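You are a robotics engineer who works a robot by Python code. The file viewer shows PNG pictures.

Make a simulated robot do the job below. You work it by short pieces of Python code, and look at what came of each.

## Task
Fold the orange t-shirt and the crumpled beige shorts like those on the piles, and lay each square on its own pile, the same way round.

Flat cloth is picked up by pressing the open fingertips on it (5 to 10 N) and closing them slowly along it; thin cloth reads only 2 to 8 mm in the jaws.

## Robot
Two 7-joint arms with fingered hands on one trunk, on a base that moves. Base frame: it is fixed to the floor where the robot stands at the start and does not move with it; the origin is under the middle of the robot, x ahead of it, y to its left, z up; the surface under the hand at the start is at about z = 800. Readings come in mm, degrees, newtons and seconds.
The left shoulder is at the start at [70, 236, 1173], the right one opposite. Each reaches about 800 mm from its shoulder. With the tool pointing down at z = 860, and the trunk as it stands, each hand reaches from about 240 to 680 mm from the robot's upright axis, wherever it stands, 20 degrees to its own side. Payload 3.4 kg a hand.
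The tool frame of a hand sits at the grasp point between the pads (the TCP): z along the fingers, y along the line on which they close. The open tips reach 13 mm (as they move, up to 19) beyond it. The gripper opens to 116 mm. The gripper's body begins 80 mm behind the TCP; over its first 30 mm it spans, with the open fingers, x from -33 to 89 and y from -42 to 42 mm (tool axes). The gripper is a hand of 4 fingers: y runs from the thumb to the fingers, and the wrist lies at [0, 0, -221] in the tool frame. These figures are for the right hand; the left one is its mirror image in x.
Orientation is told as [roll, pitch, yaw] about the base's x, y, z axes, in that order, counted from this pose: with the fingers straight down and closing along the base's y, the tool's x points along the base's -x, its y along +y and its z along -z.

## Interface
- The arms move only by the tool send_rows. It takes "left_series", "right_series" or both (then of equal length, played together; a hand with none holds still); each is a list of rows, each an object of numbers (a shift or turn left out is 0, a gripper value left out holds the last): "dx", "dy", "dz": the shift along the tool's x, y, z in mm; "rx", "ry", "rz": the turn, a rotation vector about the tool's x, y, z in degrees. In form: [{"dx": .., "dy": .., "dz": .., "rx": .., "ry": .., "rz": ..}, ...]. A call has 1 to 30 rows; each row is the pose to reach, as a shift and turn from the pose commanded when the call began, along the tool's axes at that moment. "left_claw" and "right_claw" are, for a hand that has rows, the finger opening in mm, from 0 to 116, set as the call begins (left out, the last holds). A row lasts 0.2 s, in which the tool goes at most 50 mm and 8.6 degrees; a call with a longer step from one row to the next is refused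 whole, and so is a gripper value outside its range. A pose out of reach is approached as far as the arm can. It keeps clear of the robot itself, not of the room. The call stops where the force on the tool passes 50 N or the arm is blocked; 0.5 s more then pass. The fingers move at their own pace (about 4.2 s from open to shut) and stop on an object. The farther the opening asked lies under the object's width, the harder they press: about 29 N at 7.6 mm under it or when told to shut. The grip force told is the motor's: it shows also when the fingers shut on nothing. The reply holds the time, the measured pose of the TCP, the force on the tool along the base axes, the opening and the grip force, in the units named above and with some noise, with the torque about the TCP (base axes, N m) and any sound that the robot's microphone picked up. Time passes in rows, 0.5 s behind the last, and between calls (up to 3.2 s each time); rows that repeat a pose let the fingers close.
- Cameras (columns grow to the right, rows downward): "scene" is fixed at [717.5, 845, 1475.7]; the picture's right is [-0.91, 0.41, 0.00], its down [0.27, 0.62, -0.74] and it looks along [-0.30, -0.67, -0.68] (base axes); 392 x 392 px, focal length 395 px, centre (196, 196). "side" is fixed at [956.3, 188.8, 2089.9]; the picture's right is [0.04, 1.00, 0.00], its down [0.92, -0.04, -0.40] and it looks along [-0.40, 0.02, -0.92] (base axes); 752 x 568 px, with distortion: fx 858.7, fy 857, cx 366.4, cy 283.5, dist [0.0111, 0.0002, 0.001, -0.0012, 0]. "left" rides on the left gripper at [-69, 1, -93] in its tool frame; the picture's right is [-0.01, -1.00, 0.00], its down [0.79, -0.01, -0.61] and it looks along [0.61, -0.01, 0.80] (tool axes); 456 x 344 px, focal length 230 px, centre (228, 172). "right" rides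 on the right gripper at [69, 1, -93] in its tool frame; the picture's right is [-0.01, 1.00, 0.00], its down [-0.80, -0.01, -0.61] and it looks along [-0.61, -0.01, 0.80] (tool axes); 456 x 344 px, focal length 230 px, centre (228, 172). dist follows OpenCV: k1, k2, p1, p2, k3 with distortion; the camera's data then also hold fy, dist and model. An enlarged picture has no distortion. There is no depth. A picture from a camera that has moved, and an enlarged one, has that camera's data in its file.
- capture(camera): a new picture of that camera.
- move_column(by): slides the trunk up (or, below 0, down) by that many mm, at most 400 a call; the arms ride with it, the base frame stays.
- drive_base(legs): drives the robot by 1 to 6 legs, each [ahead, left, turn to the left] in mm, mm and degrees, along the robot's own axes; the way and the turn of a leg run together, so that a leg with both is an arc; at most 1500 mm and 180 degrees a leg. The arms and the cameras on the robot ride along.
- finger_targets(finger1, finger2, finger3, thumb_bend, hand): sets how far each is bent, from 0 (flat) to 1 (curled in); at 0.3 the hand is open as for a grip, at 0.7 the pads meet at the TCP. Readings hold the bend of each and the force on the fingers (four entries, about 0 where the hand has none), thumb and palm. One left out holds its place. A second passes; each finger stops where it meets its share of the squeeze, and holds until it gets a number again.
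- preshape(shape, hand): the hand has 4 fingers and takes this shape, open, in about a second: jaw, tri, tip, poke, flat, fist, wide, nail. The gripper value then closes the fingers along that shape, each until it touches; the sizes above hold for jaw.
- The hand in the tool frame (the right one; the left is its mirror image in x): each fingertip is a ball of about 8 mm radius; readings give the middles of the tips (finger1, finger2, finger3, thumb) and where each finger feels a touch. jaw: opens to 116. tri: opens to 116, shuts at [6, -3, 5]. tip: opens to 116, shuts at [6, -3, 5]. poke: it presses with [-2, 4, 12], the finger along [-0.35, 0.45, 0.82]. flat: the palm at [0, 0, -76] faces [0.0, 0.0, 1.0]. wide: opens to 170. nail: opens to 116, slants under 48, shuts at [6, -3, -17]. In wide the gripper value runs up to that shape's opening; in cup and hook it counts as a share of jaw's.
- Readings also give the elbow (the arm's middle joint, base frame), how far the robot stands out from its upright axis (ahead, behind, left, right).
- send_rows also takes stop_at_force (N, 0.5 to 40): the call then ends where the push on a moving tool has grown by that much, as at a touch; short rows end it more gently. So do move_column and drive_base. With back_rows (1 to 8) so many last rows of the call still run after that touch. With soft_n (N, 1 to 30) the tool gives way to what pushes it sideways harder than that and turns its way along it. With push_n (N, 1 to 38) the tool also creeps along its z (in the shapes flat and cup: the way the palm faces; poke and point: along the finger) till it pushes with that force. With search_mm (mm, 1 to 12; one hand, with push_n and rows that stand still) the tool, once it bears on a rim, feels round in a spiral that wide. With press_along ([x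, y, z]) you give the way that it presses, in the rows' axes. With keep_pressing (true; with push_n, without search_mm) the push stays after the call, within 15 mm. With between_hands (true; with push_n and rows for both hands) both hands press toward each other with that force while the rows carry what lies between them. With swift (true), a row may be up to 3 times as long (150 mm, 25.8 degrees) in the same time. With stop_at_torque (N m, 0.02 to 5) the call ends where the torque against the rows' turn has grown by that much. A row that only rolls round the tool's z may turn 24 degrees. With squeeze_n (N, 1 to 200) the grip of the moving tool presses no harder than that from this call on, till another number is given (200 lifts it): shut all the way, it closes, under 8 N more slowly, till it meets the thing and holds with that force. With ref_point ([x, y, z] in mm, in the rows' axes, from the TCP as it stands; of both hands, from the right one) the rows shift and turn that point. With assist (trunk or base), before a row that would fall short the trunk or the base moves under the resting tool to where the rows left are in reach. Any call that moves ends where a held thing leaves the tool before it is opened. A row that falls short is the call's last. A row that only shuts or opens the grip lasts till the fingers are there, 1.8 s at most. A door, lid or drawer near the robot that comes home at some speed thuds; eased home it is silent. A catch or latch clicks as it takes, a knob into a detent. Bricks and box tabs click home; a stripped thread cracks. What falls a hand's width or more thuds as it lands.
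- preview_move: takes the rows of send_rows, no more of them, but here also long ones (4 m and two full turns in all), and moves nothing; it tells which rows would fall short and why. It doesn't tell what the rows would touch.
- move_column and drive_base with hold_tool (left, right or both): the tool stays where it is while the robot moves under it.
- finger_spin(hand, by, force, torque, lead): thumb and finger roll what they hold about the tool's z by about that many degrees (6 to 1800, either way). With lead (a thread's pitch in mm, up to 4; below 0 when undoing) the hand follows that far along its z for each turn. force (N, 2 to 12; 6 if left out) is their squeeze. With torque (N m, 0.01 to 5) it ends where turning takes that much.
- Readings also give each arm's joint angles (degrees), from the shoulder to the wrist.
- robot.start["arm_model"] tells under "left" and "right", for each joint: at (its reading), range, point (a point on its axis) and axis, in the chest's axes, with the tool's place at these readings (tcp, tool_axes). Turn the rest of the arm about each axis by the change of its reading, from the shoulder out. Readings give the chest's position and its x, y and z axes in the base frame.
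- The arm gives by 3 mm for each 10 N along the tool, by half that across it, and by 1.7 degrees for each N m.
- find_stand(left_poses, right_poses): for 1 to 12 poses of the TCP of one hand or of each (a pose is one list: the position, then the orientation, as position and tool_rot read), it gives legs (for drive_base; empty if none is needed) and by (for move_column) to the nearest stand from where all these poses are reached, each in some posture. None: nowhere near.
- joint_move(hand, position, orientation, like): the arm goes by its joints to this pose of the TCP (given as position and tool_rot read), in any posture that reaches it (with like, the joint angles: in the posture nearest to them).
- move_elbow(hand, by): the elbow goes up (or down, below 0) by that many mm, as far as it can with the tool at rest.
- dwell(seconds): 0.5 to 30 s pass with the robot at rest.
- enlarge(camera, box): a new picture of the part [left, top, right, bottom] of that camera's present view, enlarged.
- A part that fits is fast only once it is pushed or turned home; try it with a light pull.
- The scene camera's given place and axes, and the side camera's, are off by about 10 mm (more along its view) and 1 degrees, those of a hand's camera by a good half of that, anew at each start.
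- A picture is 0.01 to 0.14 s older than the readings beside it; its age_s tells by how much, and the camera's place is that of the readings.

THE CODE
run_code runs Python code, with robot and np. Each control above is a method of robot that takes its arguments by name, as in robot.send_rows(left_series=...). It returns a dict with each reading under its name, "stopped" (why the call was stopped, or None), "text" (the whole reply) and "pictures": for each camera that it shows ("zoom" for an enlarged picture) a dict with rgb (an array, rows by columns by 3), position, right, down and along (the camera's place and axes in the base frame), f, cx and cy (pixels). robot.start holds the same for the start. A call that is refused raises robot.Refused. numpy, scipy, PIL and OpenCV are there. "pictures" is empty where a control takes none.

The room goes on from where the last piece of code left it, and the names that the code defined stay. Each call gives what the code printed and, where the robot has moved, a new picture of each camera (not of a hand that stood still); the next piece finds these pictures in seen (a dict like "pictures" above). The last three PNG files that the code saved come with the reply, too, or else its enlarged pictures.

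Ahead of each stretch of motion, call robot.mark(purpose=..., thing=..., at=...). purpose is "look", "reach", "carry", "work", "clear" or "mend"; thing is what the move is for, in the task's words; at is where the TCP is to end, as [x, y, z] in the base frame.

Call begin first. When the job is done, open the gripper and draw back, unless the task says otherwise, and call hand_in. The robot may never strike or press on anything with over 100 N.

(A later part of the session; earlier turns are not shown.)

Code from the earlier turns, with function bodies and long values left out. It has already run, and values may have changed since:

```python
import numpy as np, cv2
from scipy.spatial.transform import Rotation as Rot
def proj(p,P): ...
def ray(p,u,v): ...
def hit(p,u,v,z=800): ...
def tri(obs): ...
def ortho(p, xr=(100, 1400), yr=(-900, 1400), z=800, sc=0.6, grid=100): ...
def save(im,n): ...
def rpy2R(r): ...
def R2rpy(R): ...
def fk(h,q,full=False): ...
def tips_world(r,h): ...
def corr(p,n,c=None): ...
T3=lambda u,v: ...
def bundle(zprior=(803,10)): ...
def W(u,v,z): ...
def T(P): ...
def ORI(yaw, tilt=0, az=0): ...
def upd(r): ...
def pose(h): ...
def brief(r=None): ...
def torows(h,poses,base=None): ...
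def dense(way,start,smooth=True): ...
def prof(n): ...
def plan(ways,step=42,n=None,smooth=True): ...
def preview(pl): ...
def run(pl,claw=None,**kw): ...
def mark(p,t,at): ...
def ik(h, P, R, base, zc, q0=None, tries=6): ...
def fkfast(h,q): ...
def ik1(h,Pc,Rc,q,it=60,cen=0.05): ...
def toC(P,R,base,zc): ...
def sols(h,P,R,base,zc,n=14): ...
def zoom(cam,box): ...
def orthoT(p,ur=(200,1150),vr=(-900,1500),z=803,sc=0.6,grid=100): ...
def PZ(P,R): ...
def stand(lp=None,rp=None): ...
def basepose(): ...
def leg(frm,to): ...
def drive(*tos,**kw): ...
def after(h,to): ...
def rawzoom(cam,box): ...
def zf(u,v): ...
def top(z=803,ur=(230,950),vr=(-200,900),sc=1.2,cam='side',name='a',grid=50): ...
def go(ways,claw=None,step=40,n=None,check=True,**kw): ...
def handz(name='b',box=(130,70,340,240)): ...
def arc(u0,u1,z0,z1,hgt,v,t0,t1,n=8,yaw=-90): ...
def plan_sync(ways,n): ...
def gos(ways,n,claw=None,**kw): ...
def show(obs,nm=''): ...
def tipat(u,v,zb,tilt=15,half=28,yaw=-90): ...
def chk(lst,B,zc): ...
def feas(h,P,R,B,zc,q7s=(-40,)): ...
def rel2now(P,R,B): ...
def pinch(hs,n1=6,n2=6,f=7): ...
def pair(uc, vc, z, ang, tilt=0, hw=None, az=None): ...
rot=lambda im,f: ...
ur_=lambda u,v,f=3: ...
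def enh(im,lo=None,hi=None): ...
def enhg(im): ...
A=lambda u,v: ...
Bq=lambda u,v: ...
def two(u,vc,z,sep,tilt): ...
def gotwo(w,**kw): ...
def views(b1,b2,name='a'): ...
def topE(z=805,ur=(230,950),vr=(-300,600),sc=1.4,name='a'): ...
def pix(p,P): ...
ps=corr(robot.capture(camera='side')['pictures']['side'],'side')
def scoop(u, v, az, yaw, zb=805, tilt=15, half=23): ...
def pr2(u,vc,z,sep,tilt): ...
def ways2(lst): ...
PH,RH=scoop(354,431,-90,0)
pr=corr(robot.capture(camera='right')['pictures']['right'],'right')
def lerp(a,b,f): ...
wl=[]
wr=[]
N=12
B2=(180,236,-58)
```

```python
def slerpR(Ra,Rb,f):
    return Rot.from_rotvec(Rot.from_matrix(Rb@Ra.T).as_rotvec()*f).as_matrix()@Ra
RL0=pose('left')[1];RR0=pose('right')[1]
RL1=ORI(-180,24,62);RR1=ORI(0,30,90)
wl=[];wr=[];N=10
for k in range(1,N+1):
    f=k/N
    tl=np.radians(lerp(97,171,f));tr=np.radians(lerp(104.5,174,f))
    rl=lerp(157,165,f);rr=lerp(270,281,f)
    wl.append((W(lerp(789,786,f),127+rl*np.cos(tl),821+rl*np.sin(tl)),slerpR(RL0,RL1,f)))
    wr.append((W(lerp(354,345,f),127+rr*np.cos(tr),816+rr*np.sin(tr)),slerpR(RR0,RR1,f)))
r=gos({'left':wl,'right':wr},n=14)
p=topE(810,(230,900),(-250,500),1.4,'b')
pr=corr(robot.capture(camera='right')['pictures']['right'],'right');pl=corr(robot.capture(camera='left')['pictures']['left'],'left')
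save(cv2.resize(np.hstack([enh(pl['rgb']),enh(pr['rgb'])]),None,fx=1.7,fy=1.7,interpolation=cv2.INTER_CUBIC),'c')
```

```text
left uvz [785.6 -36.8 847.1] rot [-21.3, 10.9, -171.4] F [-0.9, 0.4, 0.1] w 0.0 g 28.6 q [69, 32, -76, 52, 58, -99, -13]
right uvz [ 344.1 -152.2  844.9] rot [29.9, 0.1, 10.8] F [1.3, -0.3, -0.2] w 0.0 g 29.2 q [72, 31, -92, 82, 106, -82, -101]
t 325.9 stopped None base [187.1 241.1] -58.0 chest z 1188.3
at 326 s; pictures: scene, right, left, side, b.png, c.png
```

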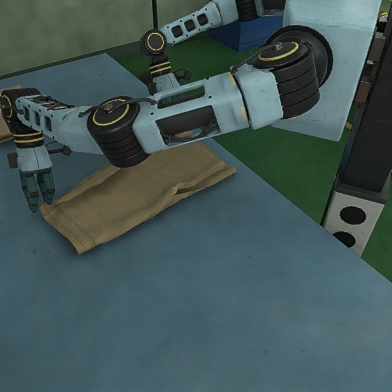

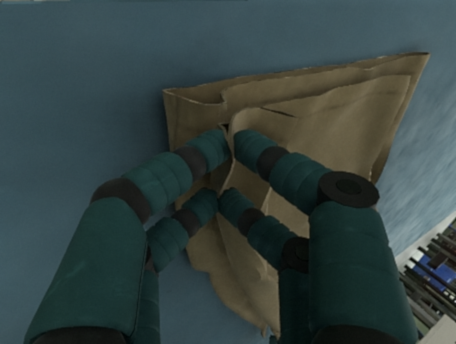

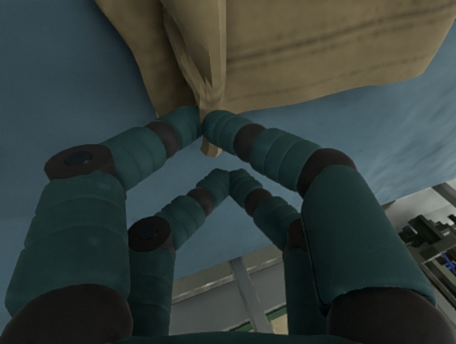

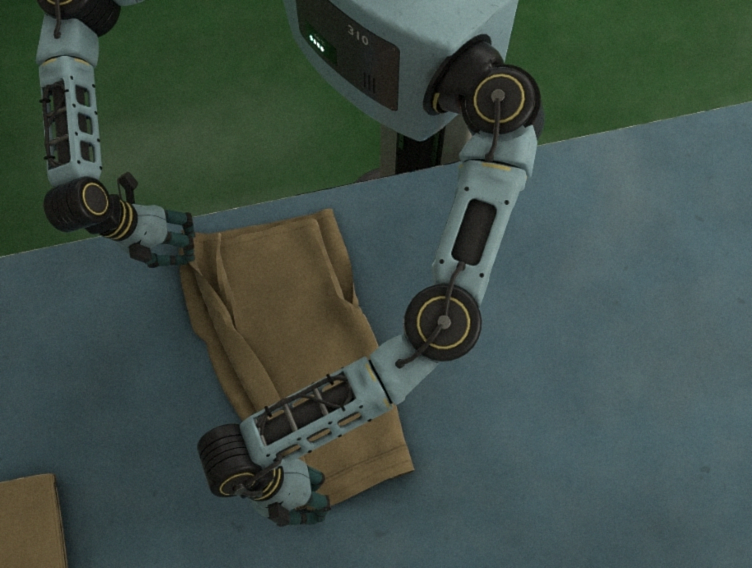

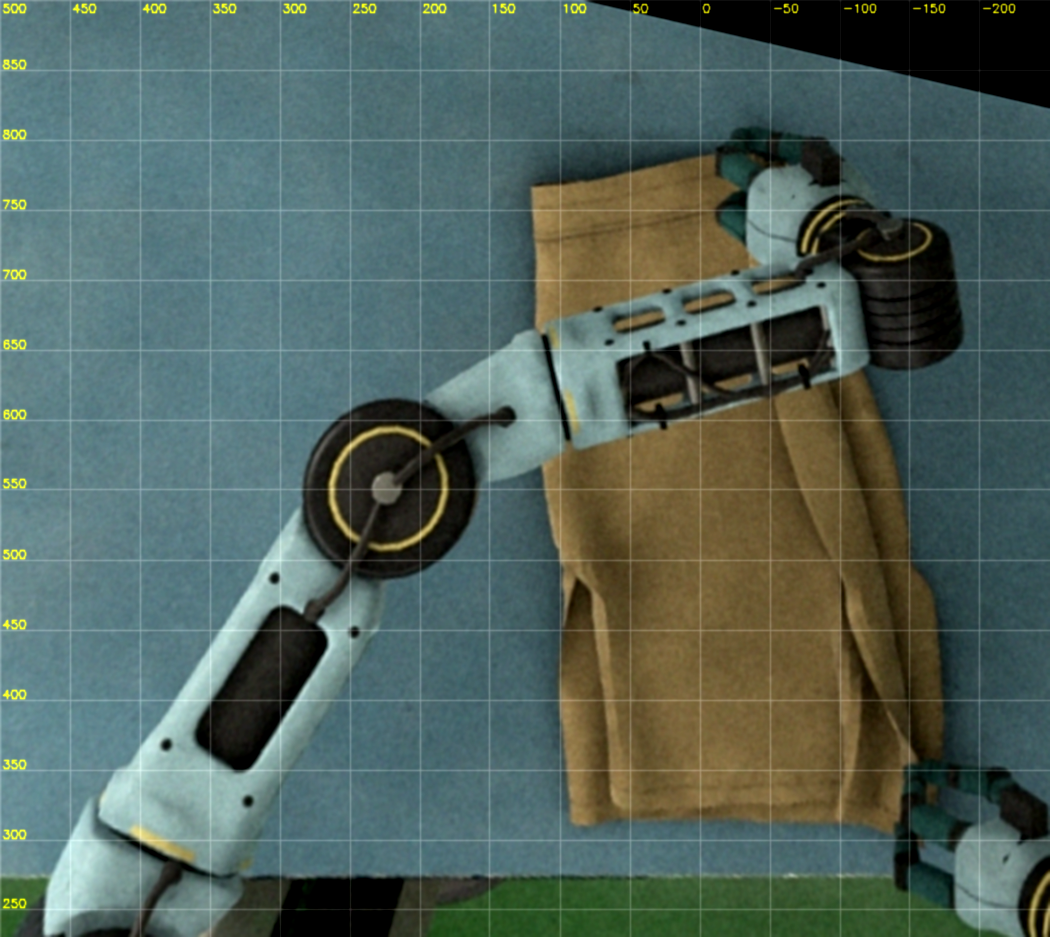

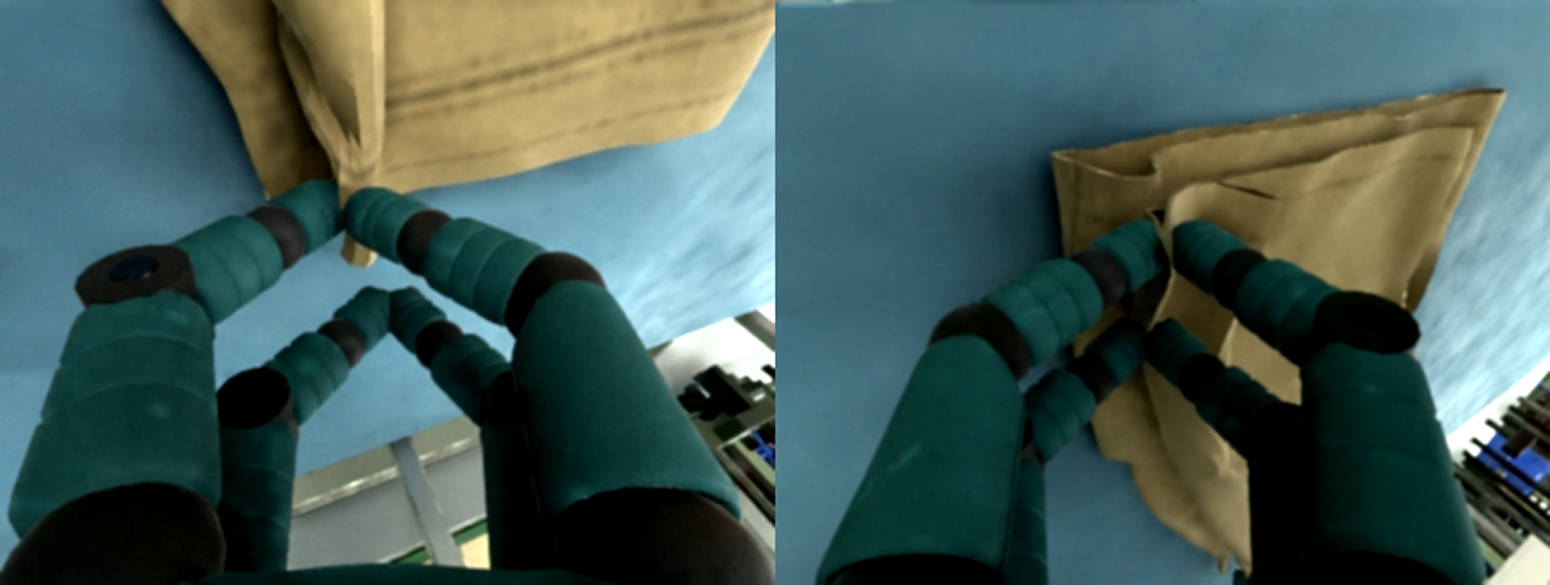

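```python
c=pix(ps,W(470,-20,810));z1=zoom('side',(c[0]-130,c[1]-125,c[0]+130,c[1]+125))
save(enh(orthoT(z1,(270,640),(-200,150),812,2.8,50)),'a')
z2=zoom('scene',(30,120,250,270));save(cv2.resize(enh(z2['rgb']),None,fx=2.6,fy=2.6,interpolation=cv2.INTER_CUBIC),'b')
z3=robot.enlarge(camera='right',box=[150,30,440,250])['pictures']['zoom'];save(cv2.resize(enh(z3['rgb']),None,fx=2.2,fy=2.2,interpolation=cv2.INTER_CUBIC),'c')
```

```text
at 326 s; pictures: a.png, b.png, c.png
```

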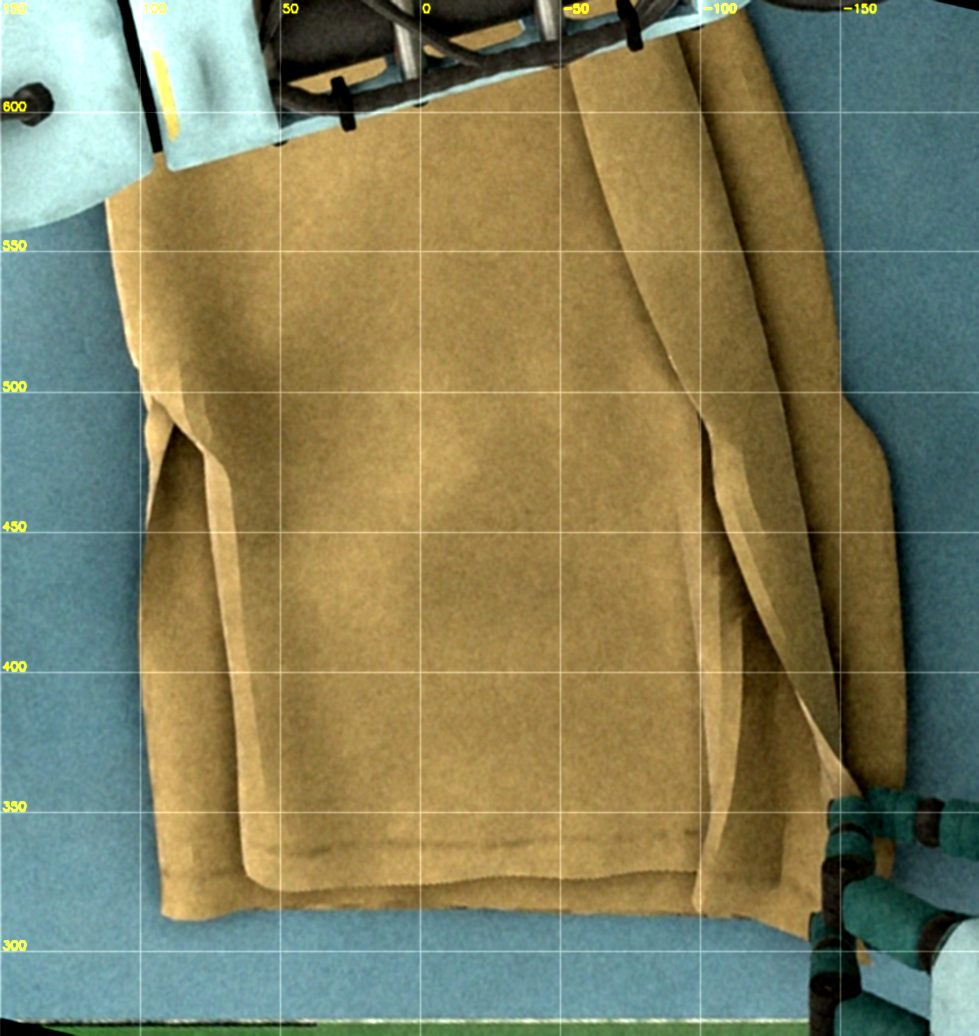

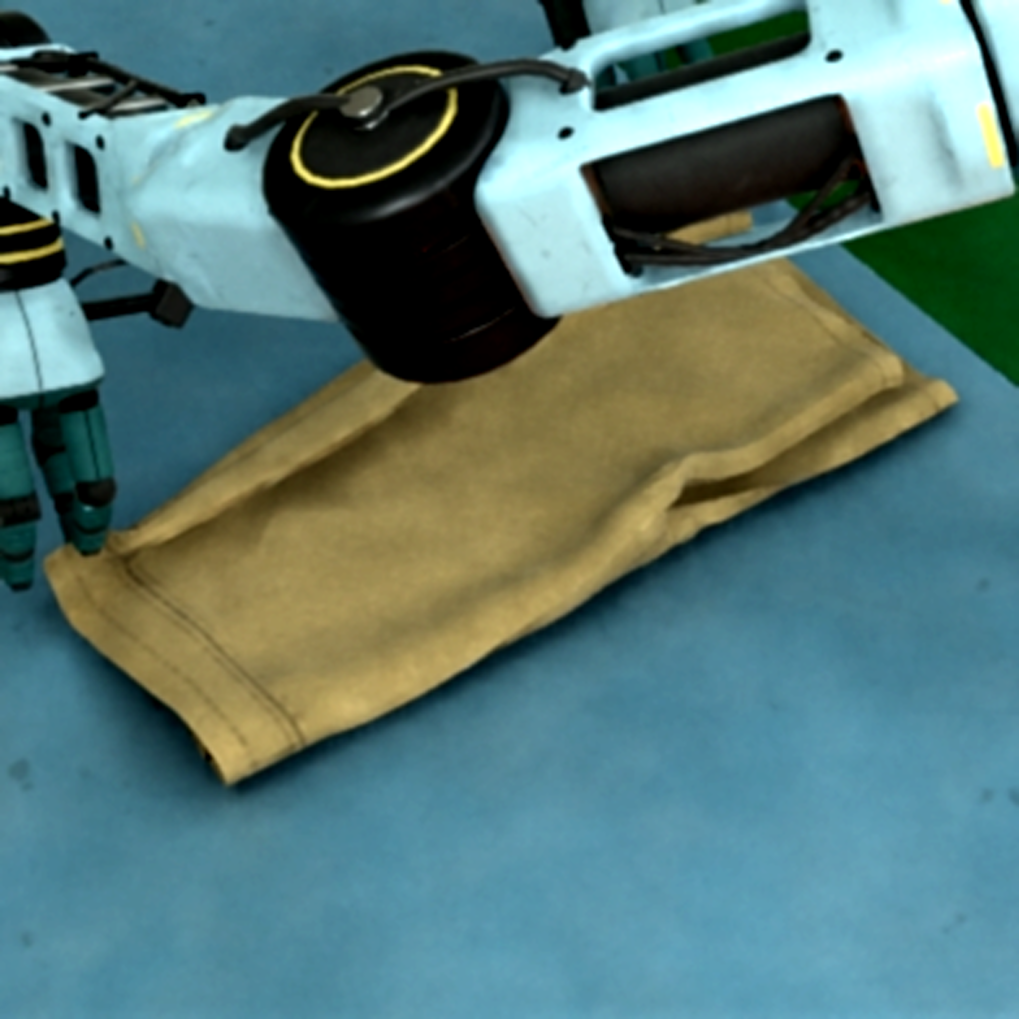

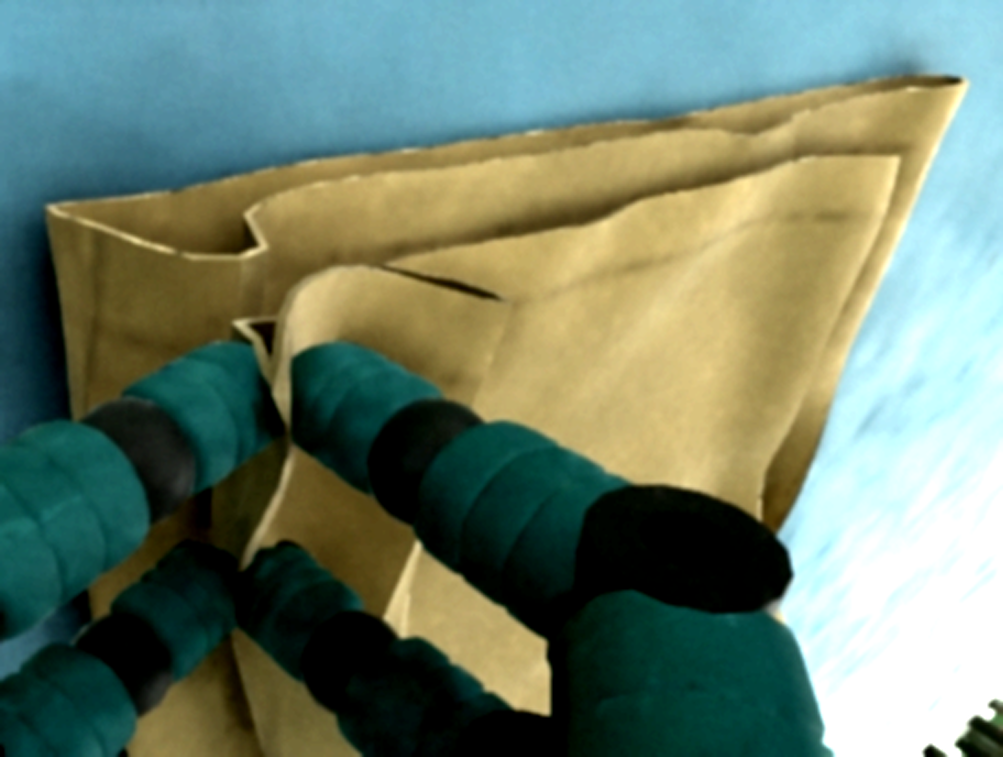

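```python
RRm=ORI(0,12,90)
wr=[(W(346,-125,905),RR1),(W(348,-65,985),slerpR(RR1,RRm,.4)),(W(350,5,1050),slerpR(RR1,RRm,.8)),(W(351,72,1078),RRm)]
wl=[(W(786,-26,875),RL1),(W(786,-2,912),RL1),(W(786,32,942),RL1),(W(786,72,962),RL1)]
mark('mend','beige shorts',W(343,-159,828))
r=gos({'left':wl,'right':wr},n=12)
p=topE(810,(230,900),(-250,500),1.4,'b')
pr=corr(robot.capture(camera='right')['pictures']['right'],'right')
save(enh(orthoT(pr,(250,600),(-200,200),810,2.5,50)),'c')
```

```text
left uvz [785.7  72.1 961.7] rot [-21.7, 11.1, -171.5] F [-0.7, 0.2, -1.2] w 0.0 g 29.0 q [76, 61, -75, 91, 70, -113, -6]
right uvz [ 351.6   71.4 1078.7] rot [12.4, -0.2, 10.5] F [0.7, 0.3, -0.9] w 0.0 g 29.2 q [103, 14, -79, 119, 116, -86, -40]
t 329.2 stopped None base [187.1 241.1] -58.0 chest z 1189.7
at 330 s; pictures: scene, right, left, side, b.png, c.png
```

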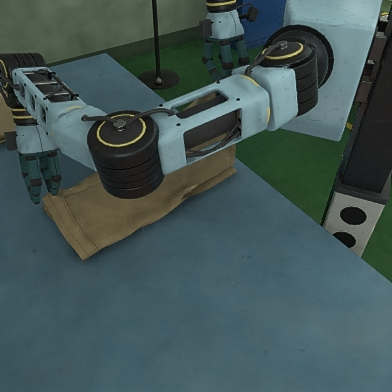

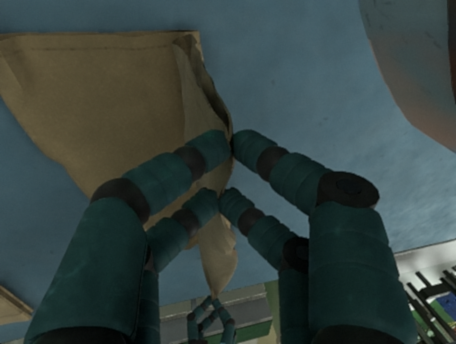

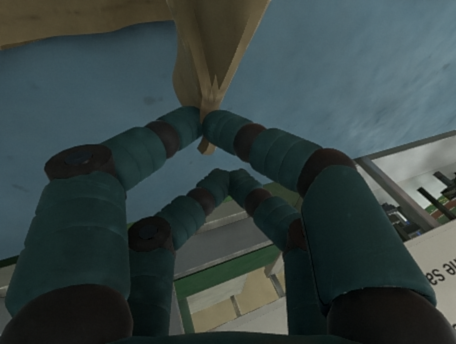

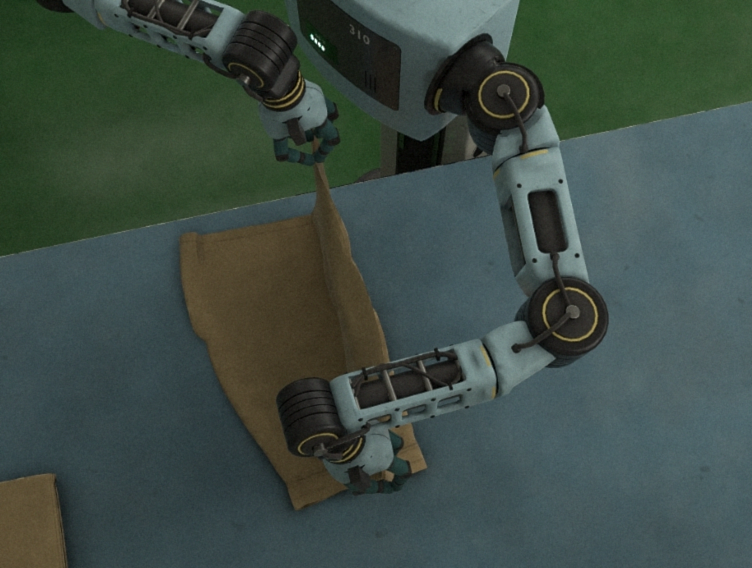

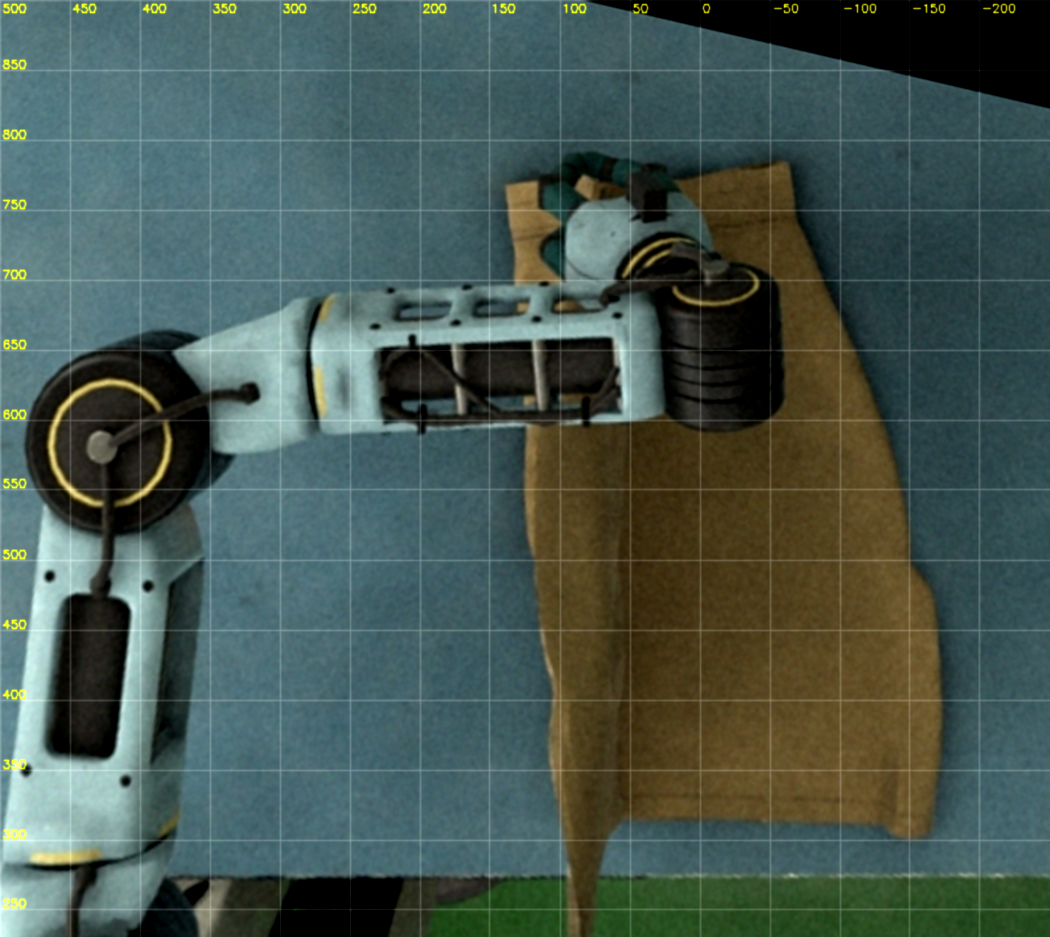

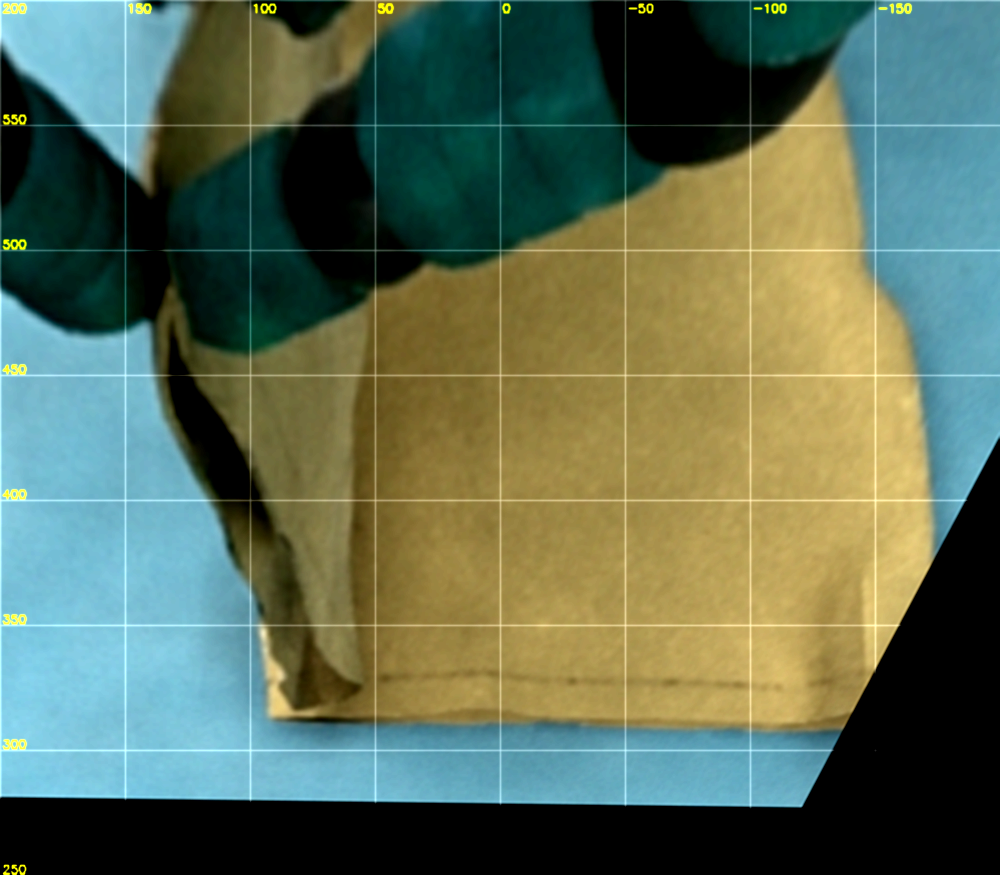

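```python
z3=corr(robot.enlarge(camera='right',box=[150,15,270,105])['pictures']['zoom'],'right');save(cv2.resize(enh(z3['rgb']),None,fx=2,fy=2,interpolation=cv2.INTER_CUBIC),'c')
z2=zoom('scene',(170,130,260,220));save(cv2.resize(enh(z2['rgb']),None,fx=2,fy=2,interpolation=cv2.INTER_CUBIC),'b')
z1=zoom('side',(270,140,430,330));save(enh(z1['rgb']),'a')
```

```text
at 330 s; pictures: c.png, b.png, a.png
```

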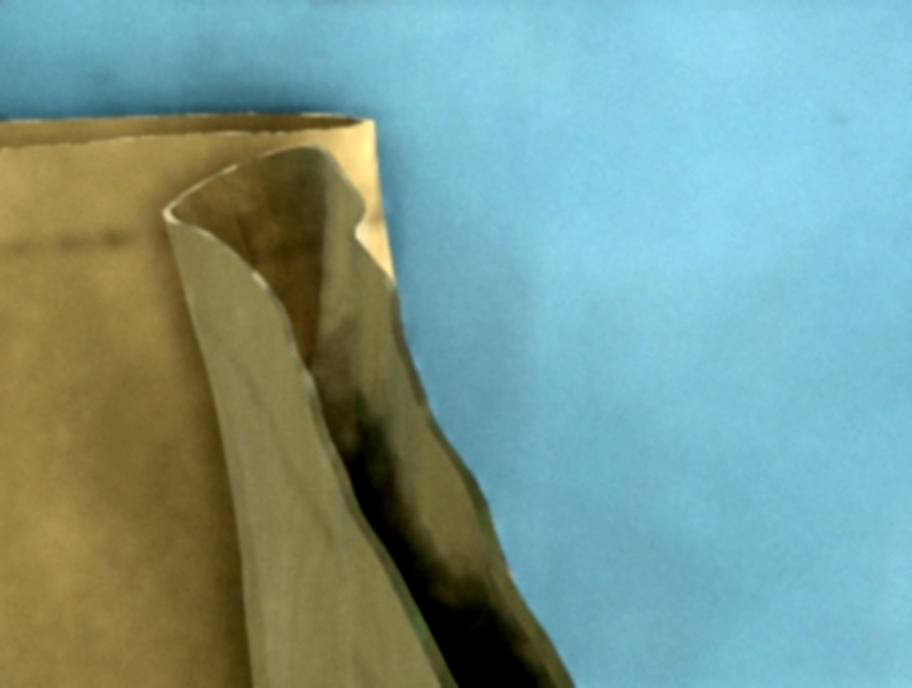

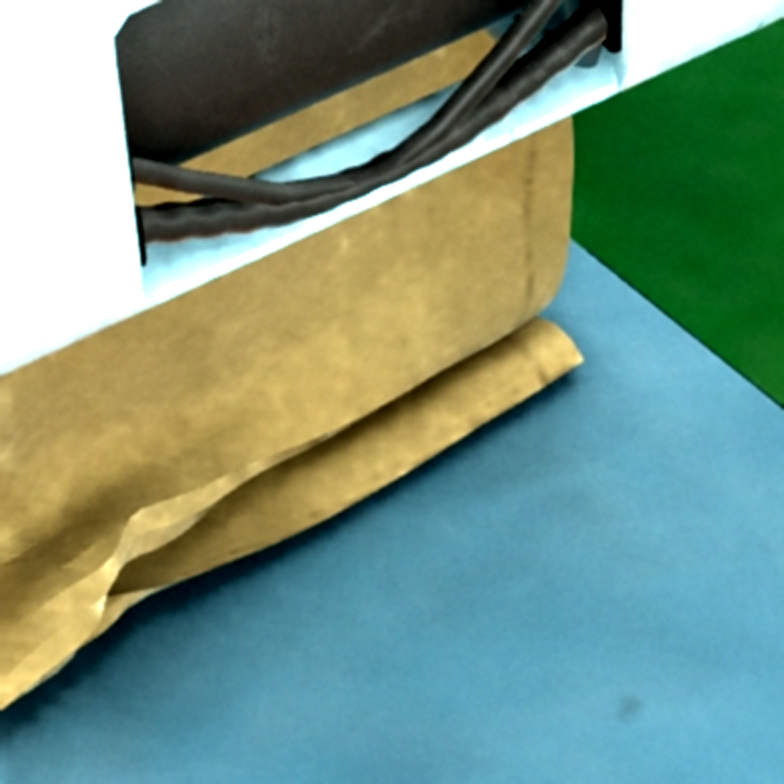

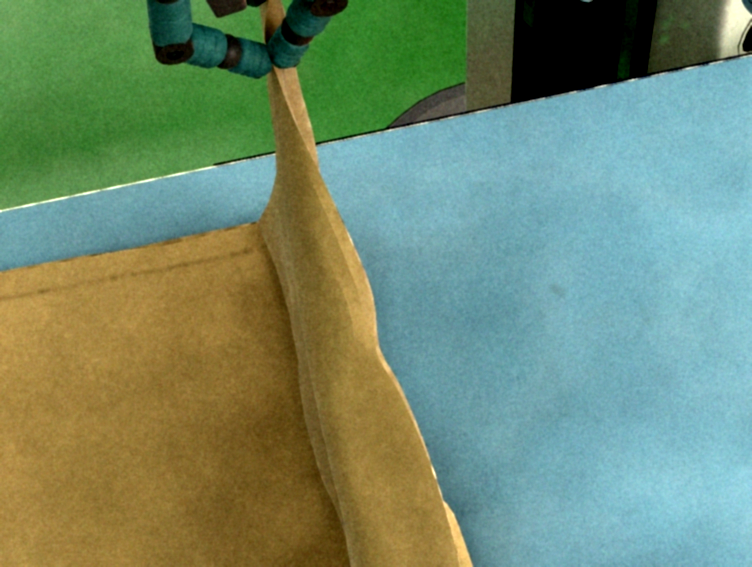

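```python
r=go({'right':[(W(353,74,1100),RRm)],'left':[(W(786,80,968),RL1)]},n=3)
z3=corr(robot.enlarge(camera='right',box=[150,15,270,105])['pictures']['zoom'],'right');save(cv2.resize(enh(z3['rgb']),None,fx=2,fy=2,interpolation=cv2.INTER_CUBIC),'c')
z2=zoom('scene',(170,130,260,220));save(cv2.resize(enh(z2['rgb']),None,fx=2,fy=2,interpolation=cv2.INTER_CUBIC),'b')
p=topE(810,(230,900),(-250,500),1.4,'a')
```

```text
left uvz [786.1  80.4 968.2] rot [-21.7, 11.1, -171.5] F [-1.2, -0.1, -0.2] w 0.0 g 28.5 q [76, 62, -75, 93, 70, -113, -6]
right uvz [ 353.4   74.2 1100.3] rot [12.1, 0.1, 10.5] F [0.6, 0.4, -1.0] w 0.0 g 29.4 q [105, 12, -77, 117, 118, -88, -40]
t 331.7 stopped None base [187.1 241.1] -58.0 chest z 1189.7
at 332 s; pictures: scene, right, left, side, c.png, b.png, a.png
```

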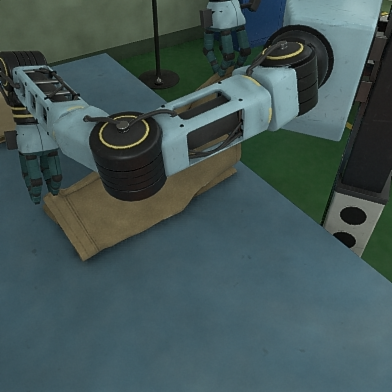

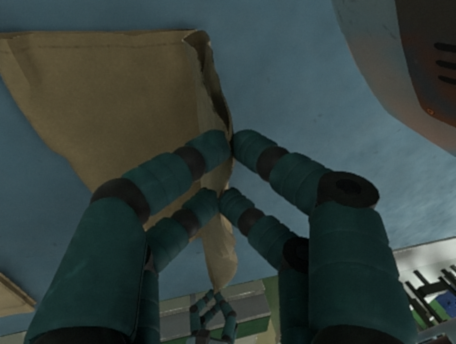

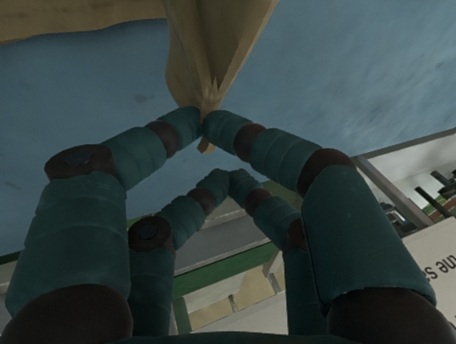

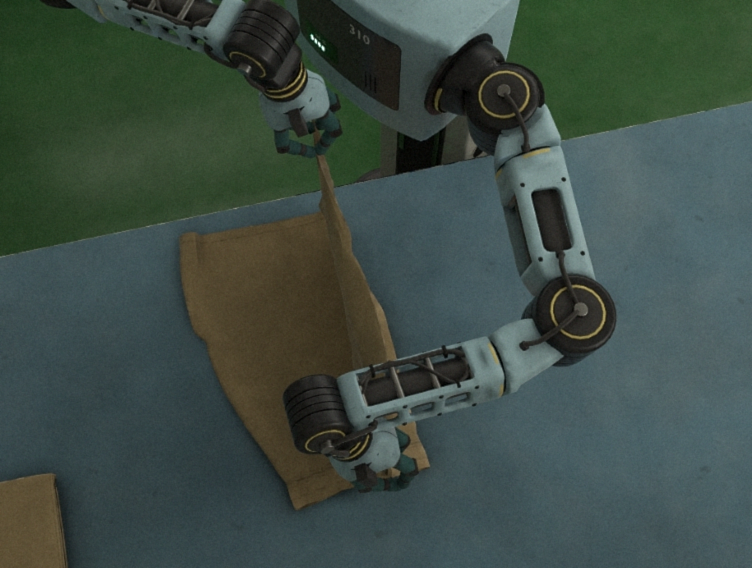

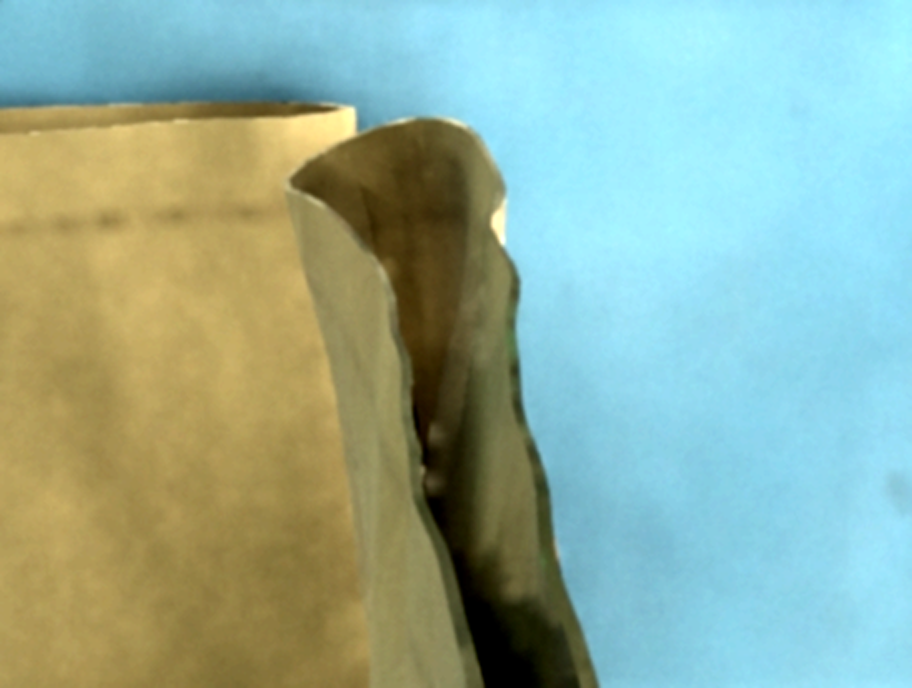

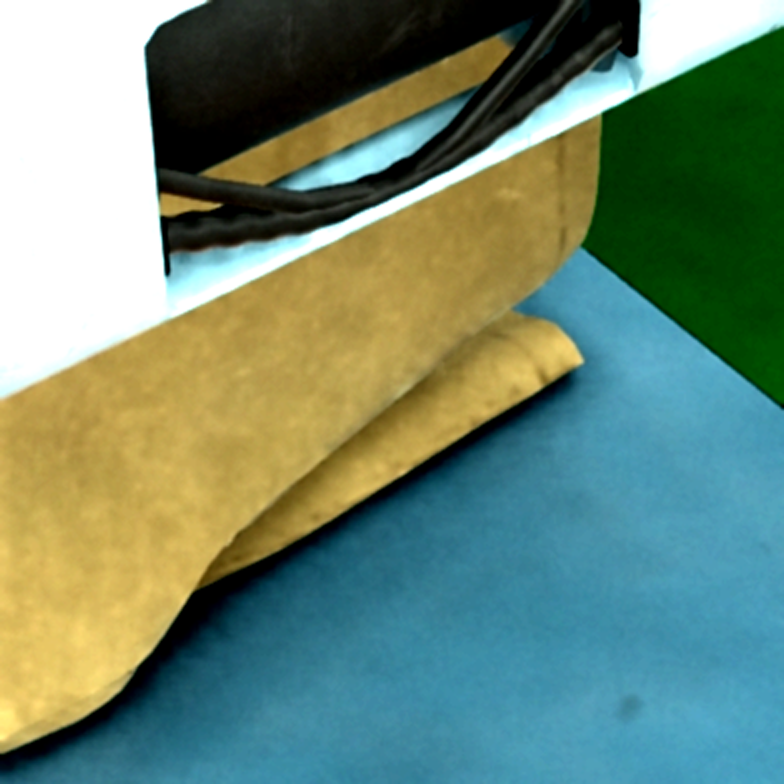

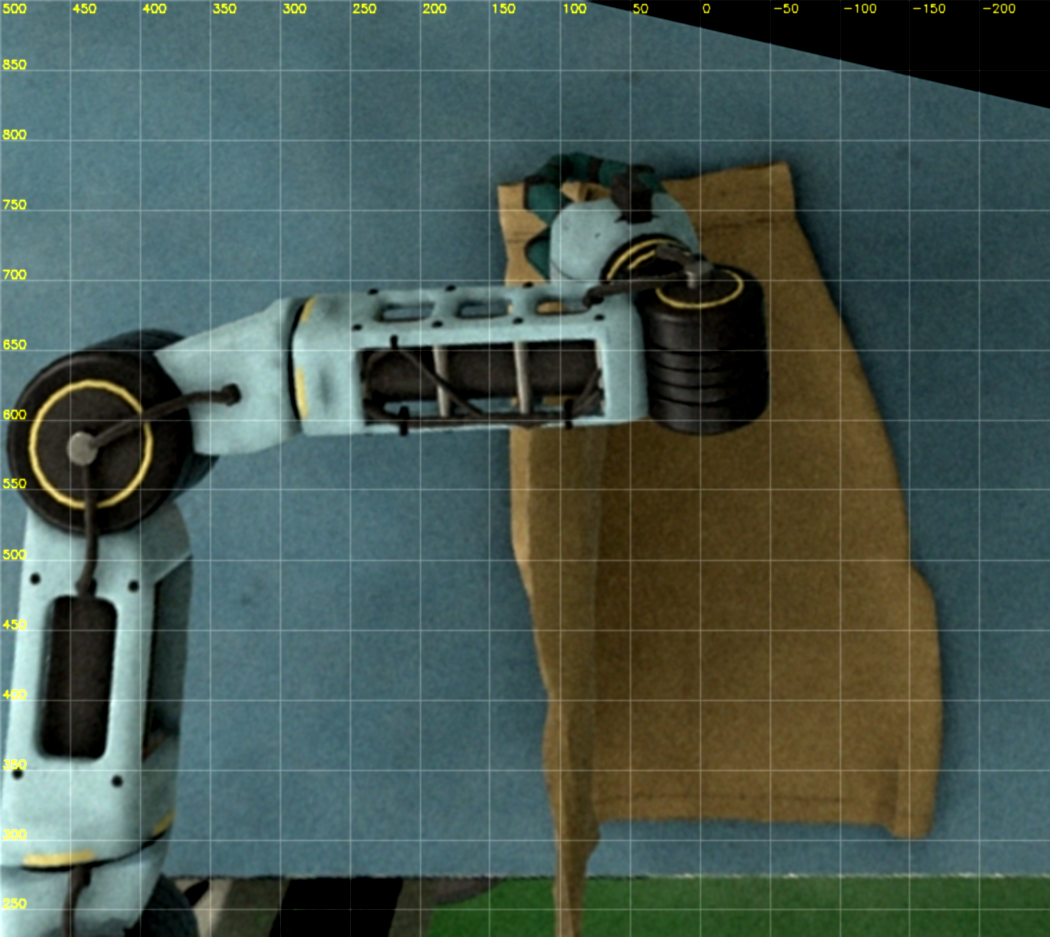

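```python
wr=[(W(353,72,1056),RRm),(W(352,22,1016),slerpR(RRm,RR1,.3)),(W(350,-55,958),slerpR(RRm,RR1,.6)),(W(347,-122,892),RR1),(W(345,-159,840),RR1)]
wl=[(W(786,72,950),RL1),(W(786,38,930),RL1),(W(786,-2,900),RL1),(W(786,-27,870),RL1),(W(786,-41,838),RL1)]
r=gos({'left':wl,'right':wr},n=15)
c=pix(ps,W(470,-20,810));z1=zoom('side',(c[0]-130,c[1]-125,c[0]+130,c[1]+125))
save(enh(orthoT(z1,(270,640),(-200,150),812,2.8,50)),'a')
z2=zoom('scene',(30,120,250,270));save(cv2.resize(enh(z2['rgb']),None,fx=2.2,fy=2.2,interpolation=cv2.INTER_CUBIC),'b')
pr=corr(robot.capture(camera='right')['pictures']['right'],'right');pl=corr(robot.capture(camera='left')['pictures']['left'],'left')
save(cv2.resize(np.hstack([enh(pl['rgb']),enh(pr['rgb'])]),None,fx=1.7,fy=1.7,interpolation=cv2.INTER_CUBIC),'c')
```

```text
left uvz [786.1 -42.2 839. ] rot [-21.0, 11.1, -171.3] F [-0.5, 0.0, 0.2] w 0.0 g 29.3 q [70, 30, -80, 48, 62, -96, -13]
right uvz [ 346.2 -161.2  841.9] rot [29.6, -0.1, 11.1] F [1.0, -0.3, -0.1] w 0.0 g 29.2 q [73, 30, -93, 79, 107, -81, -103]
t 338.4 stopped None base [187.1 241.1] -58.0 chest z 1190.0
at 339 s; pictures: scene, right, left, side, a.png, b.png, c.png
```

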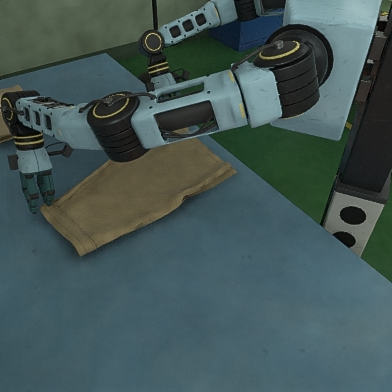

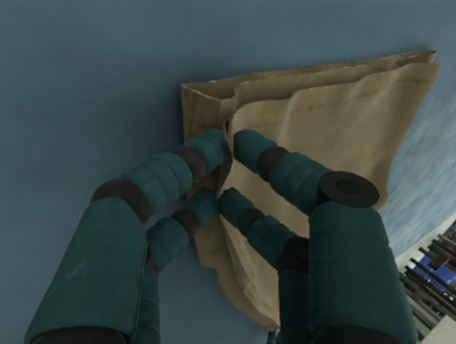

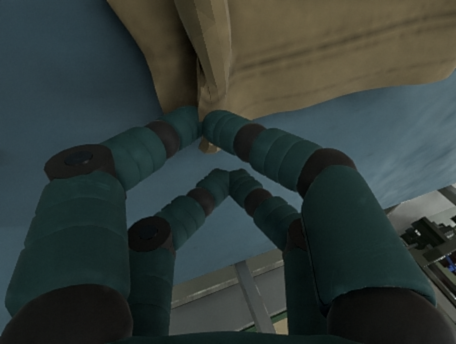

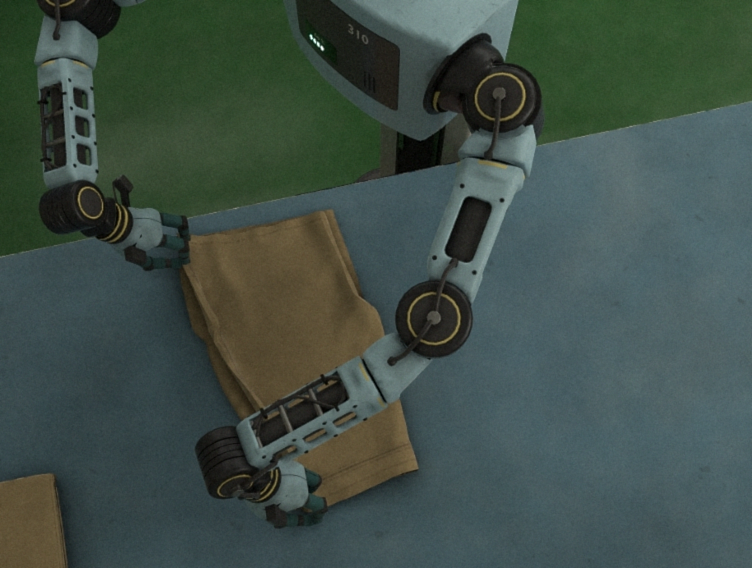

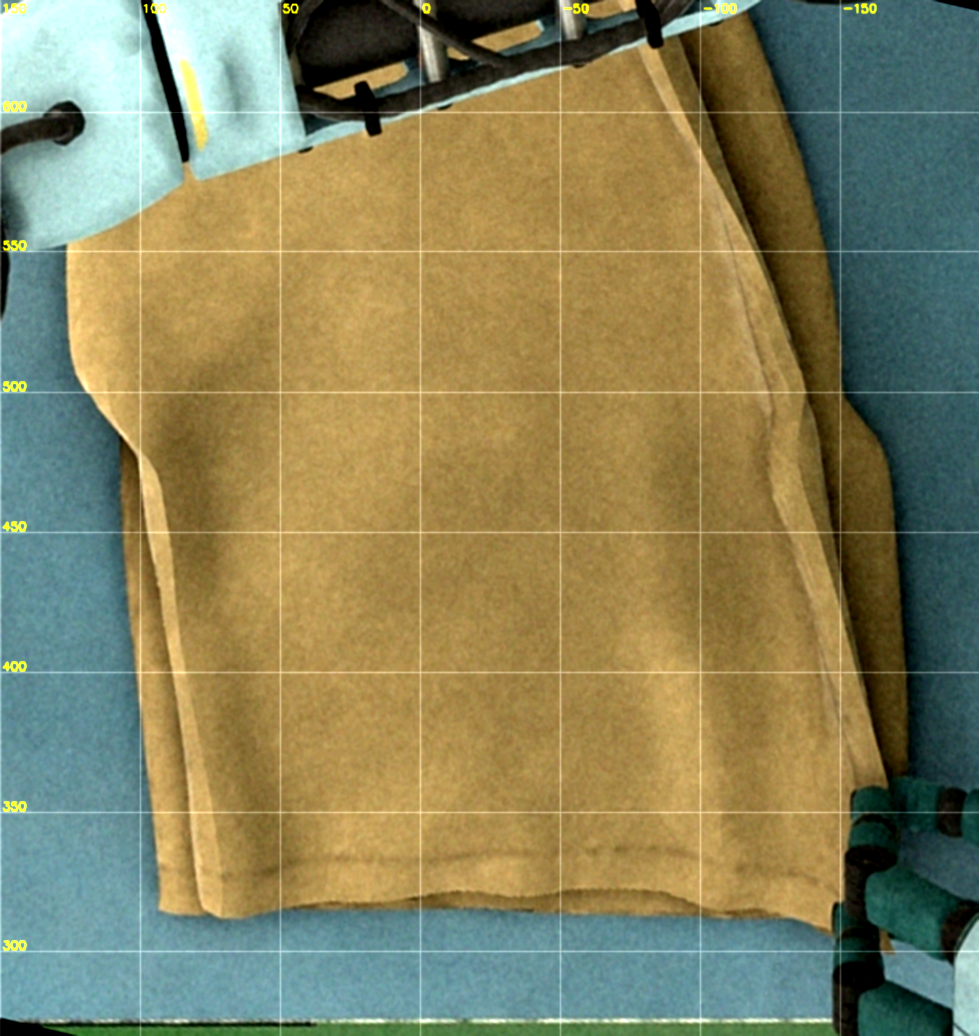

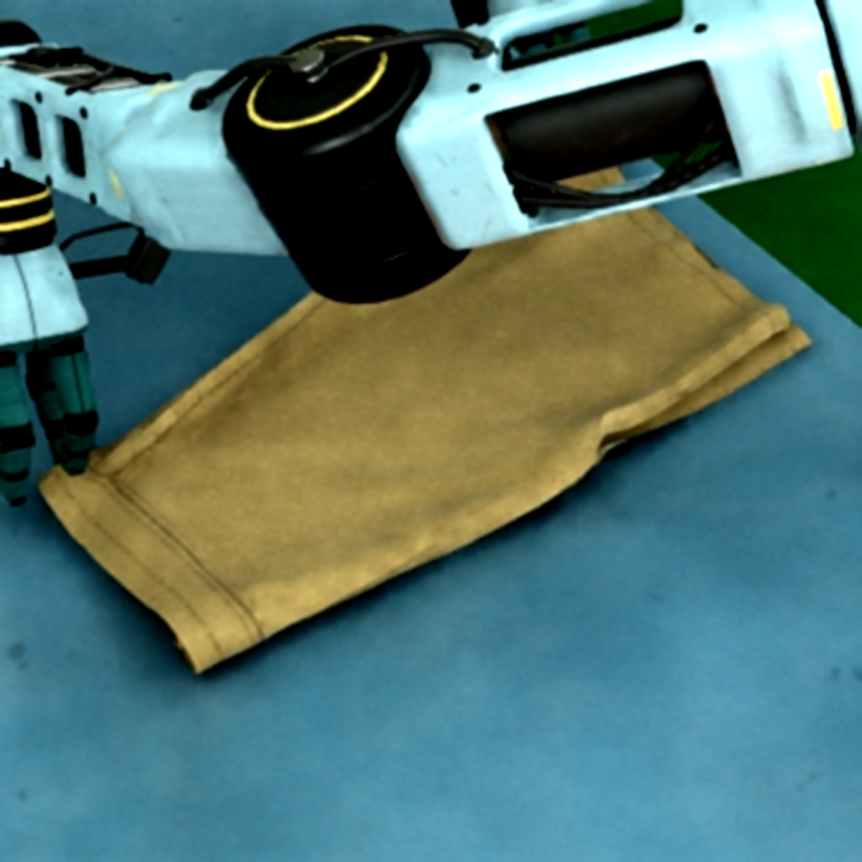

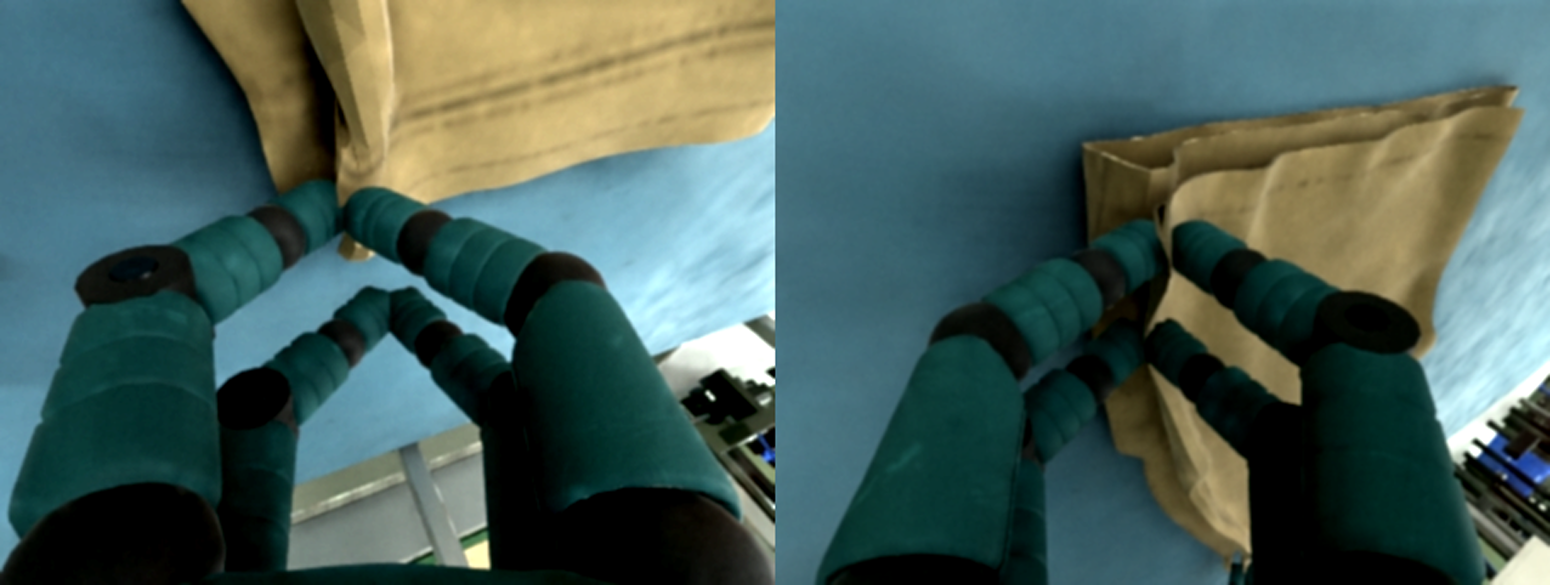

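```python
RL2=ORI(-180,36,68);RR2=ORI(0,45,90)
mark('work','beige shorts',W(349,-160,829))
r=go({'left':[(W(783,-46,829),RL2)],'right':[(W(349,-160,829),RR2)]},n=4)
c=pix(ps,W(470,-20,810));z1=zoom('side',(c[0]-130,c[1]-125,c[0]+130,c[1]+125))
save(enh(orthoT(z1,(270,640),(-200,150),812,2.2,50)),'a')
pr=corr(robot.capture(camera='right')['pictures']['right'],'right');pl=corr(robot.capture(camera='left')['pictures']['left'],'left')
save(cv2.resize(np.hstack([enh(pl['rgb']),enh(pr['rgb'])]),None,fx=1.7,fy=1.7,interpolation=cv2.INTER_CUBIC),'c')
```

```text
NOT RUN: left hand would fall short: row 4 (row 4: the arm is stretched; short by 4.0 mm and 4.0 degrees; the last pose is in reach with the trunk moved by -50.0 mm; with assist the robot looks for a place from which the rows are in reach)
at 339 s; pictures: scene, side, a.png, c.png
```

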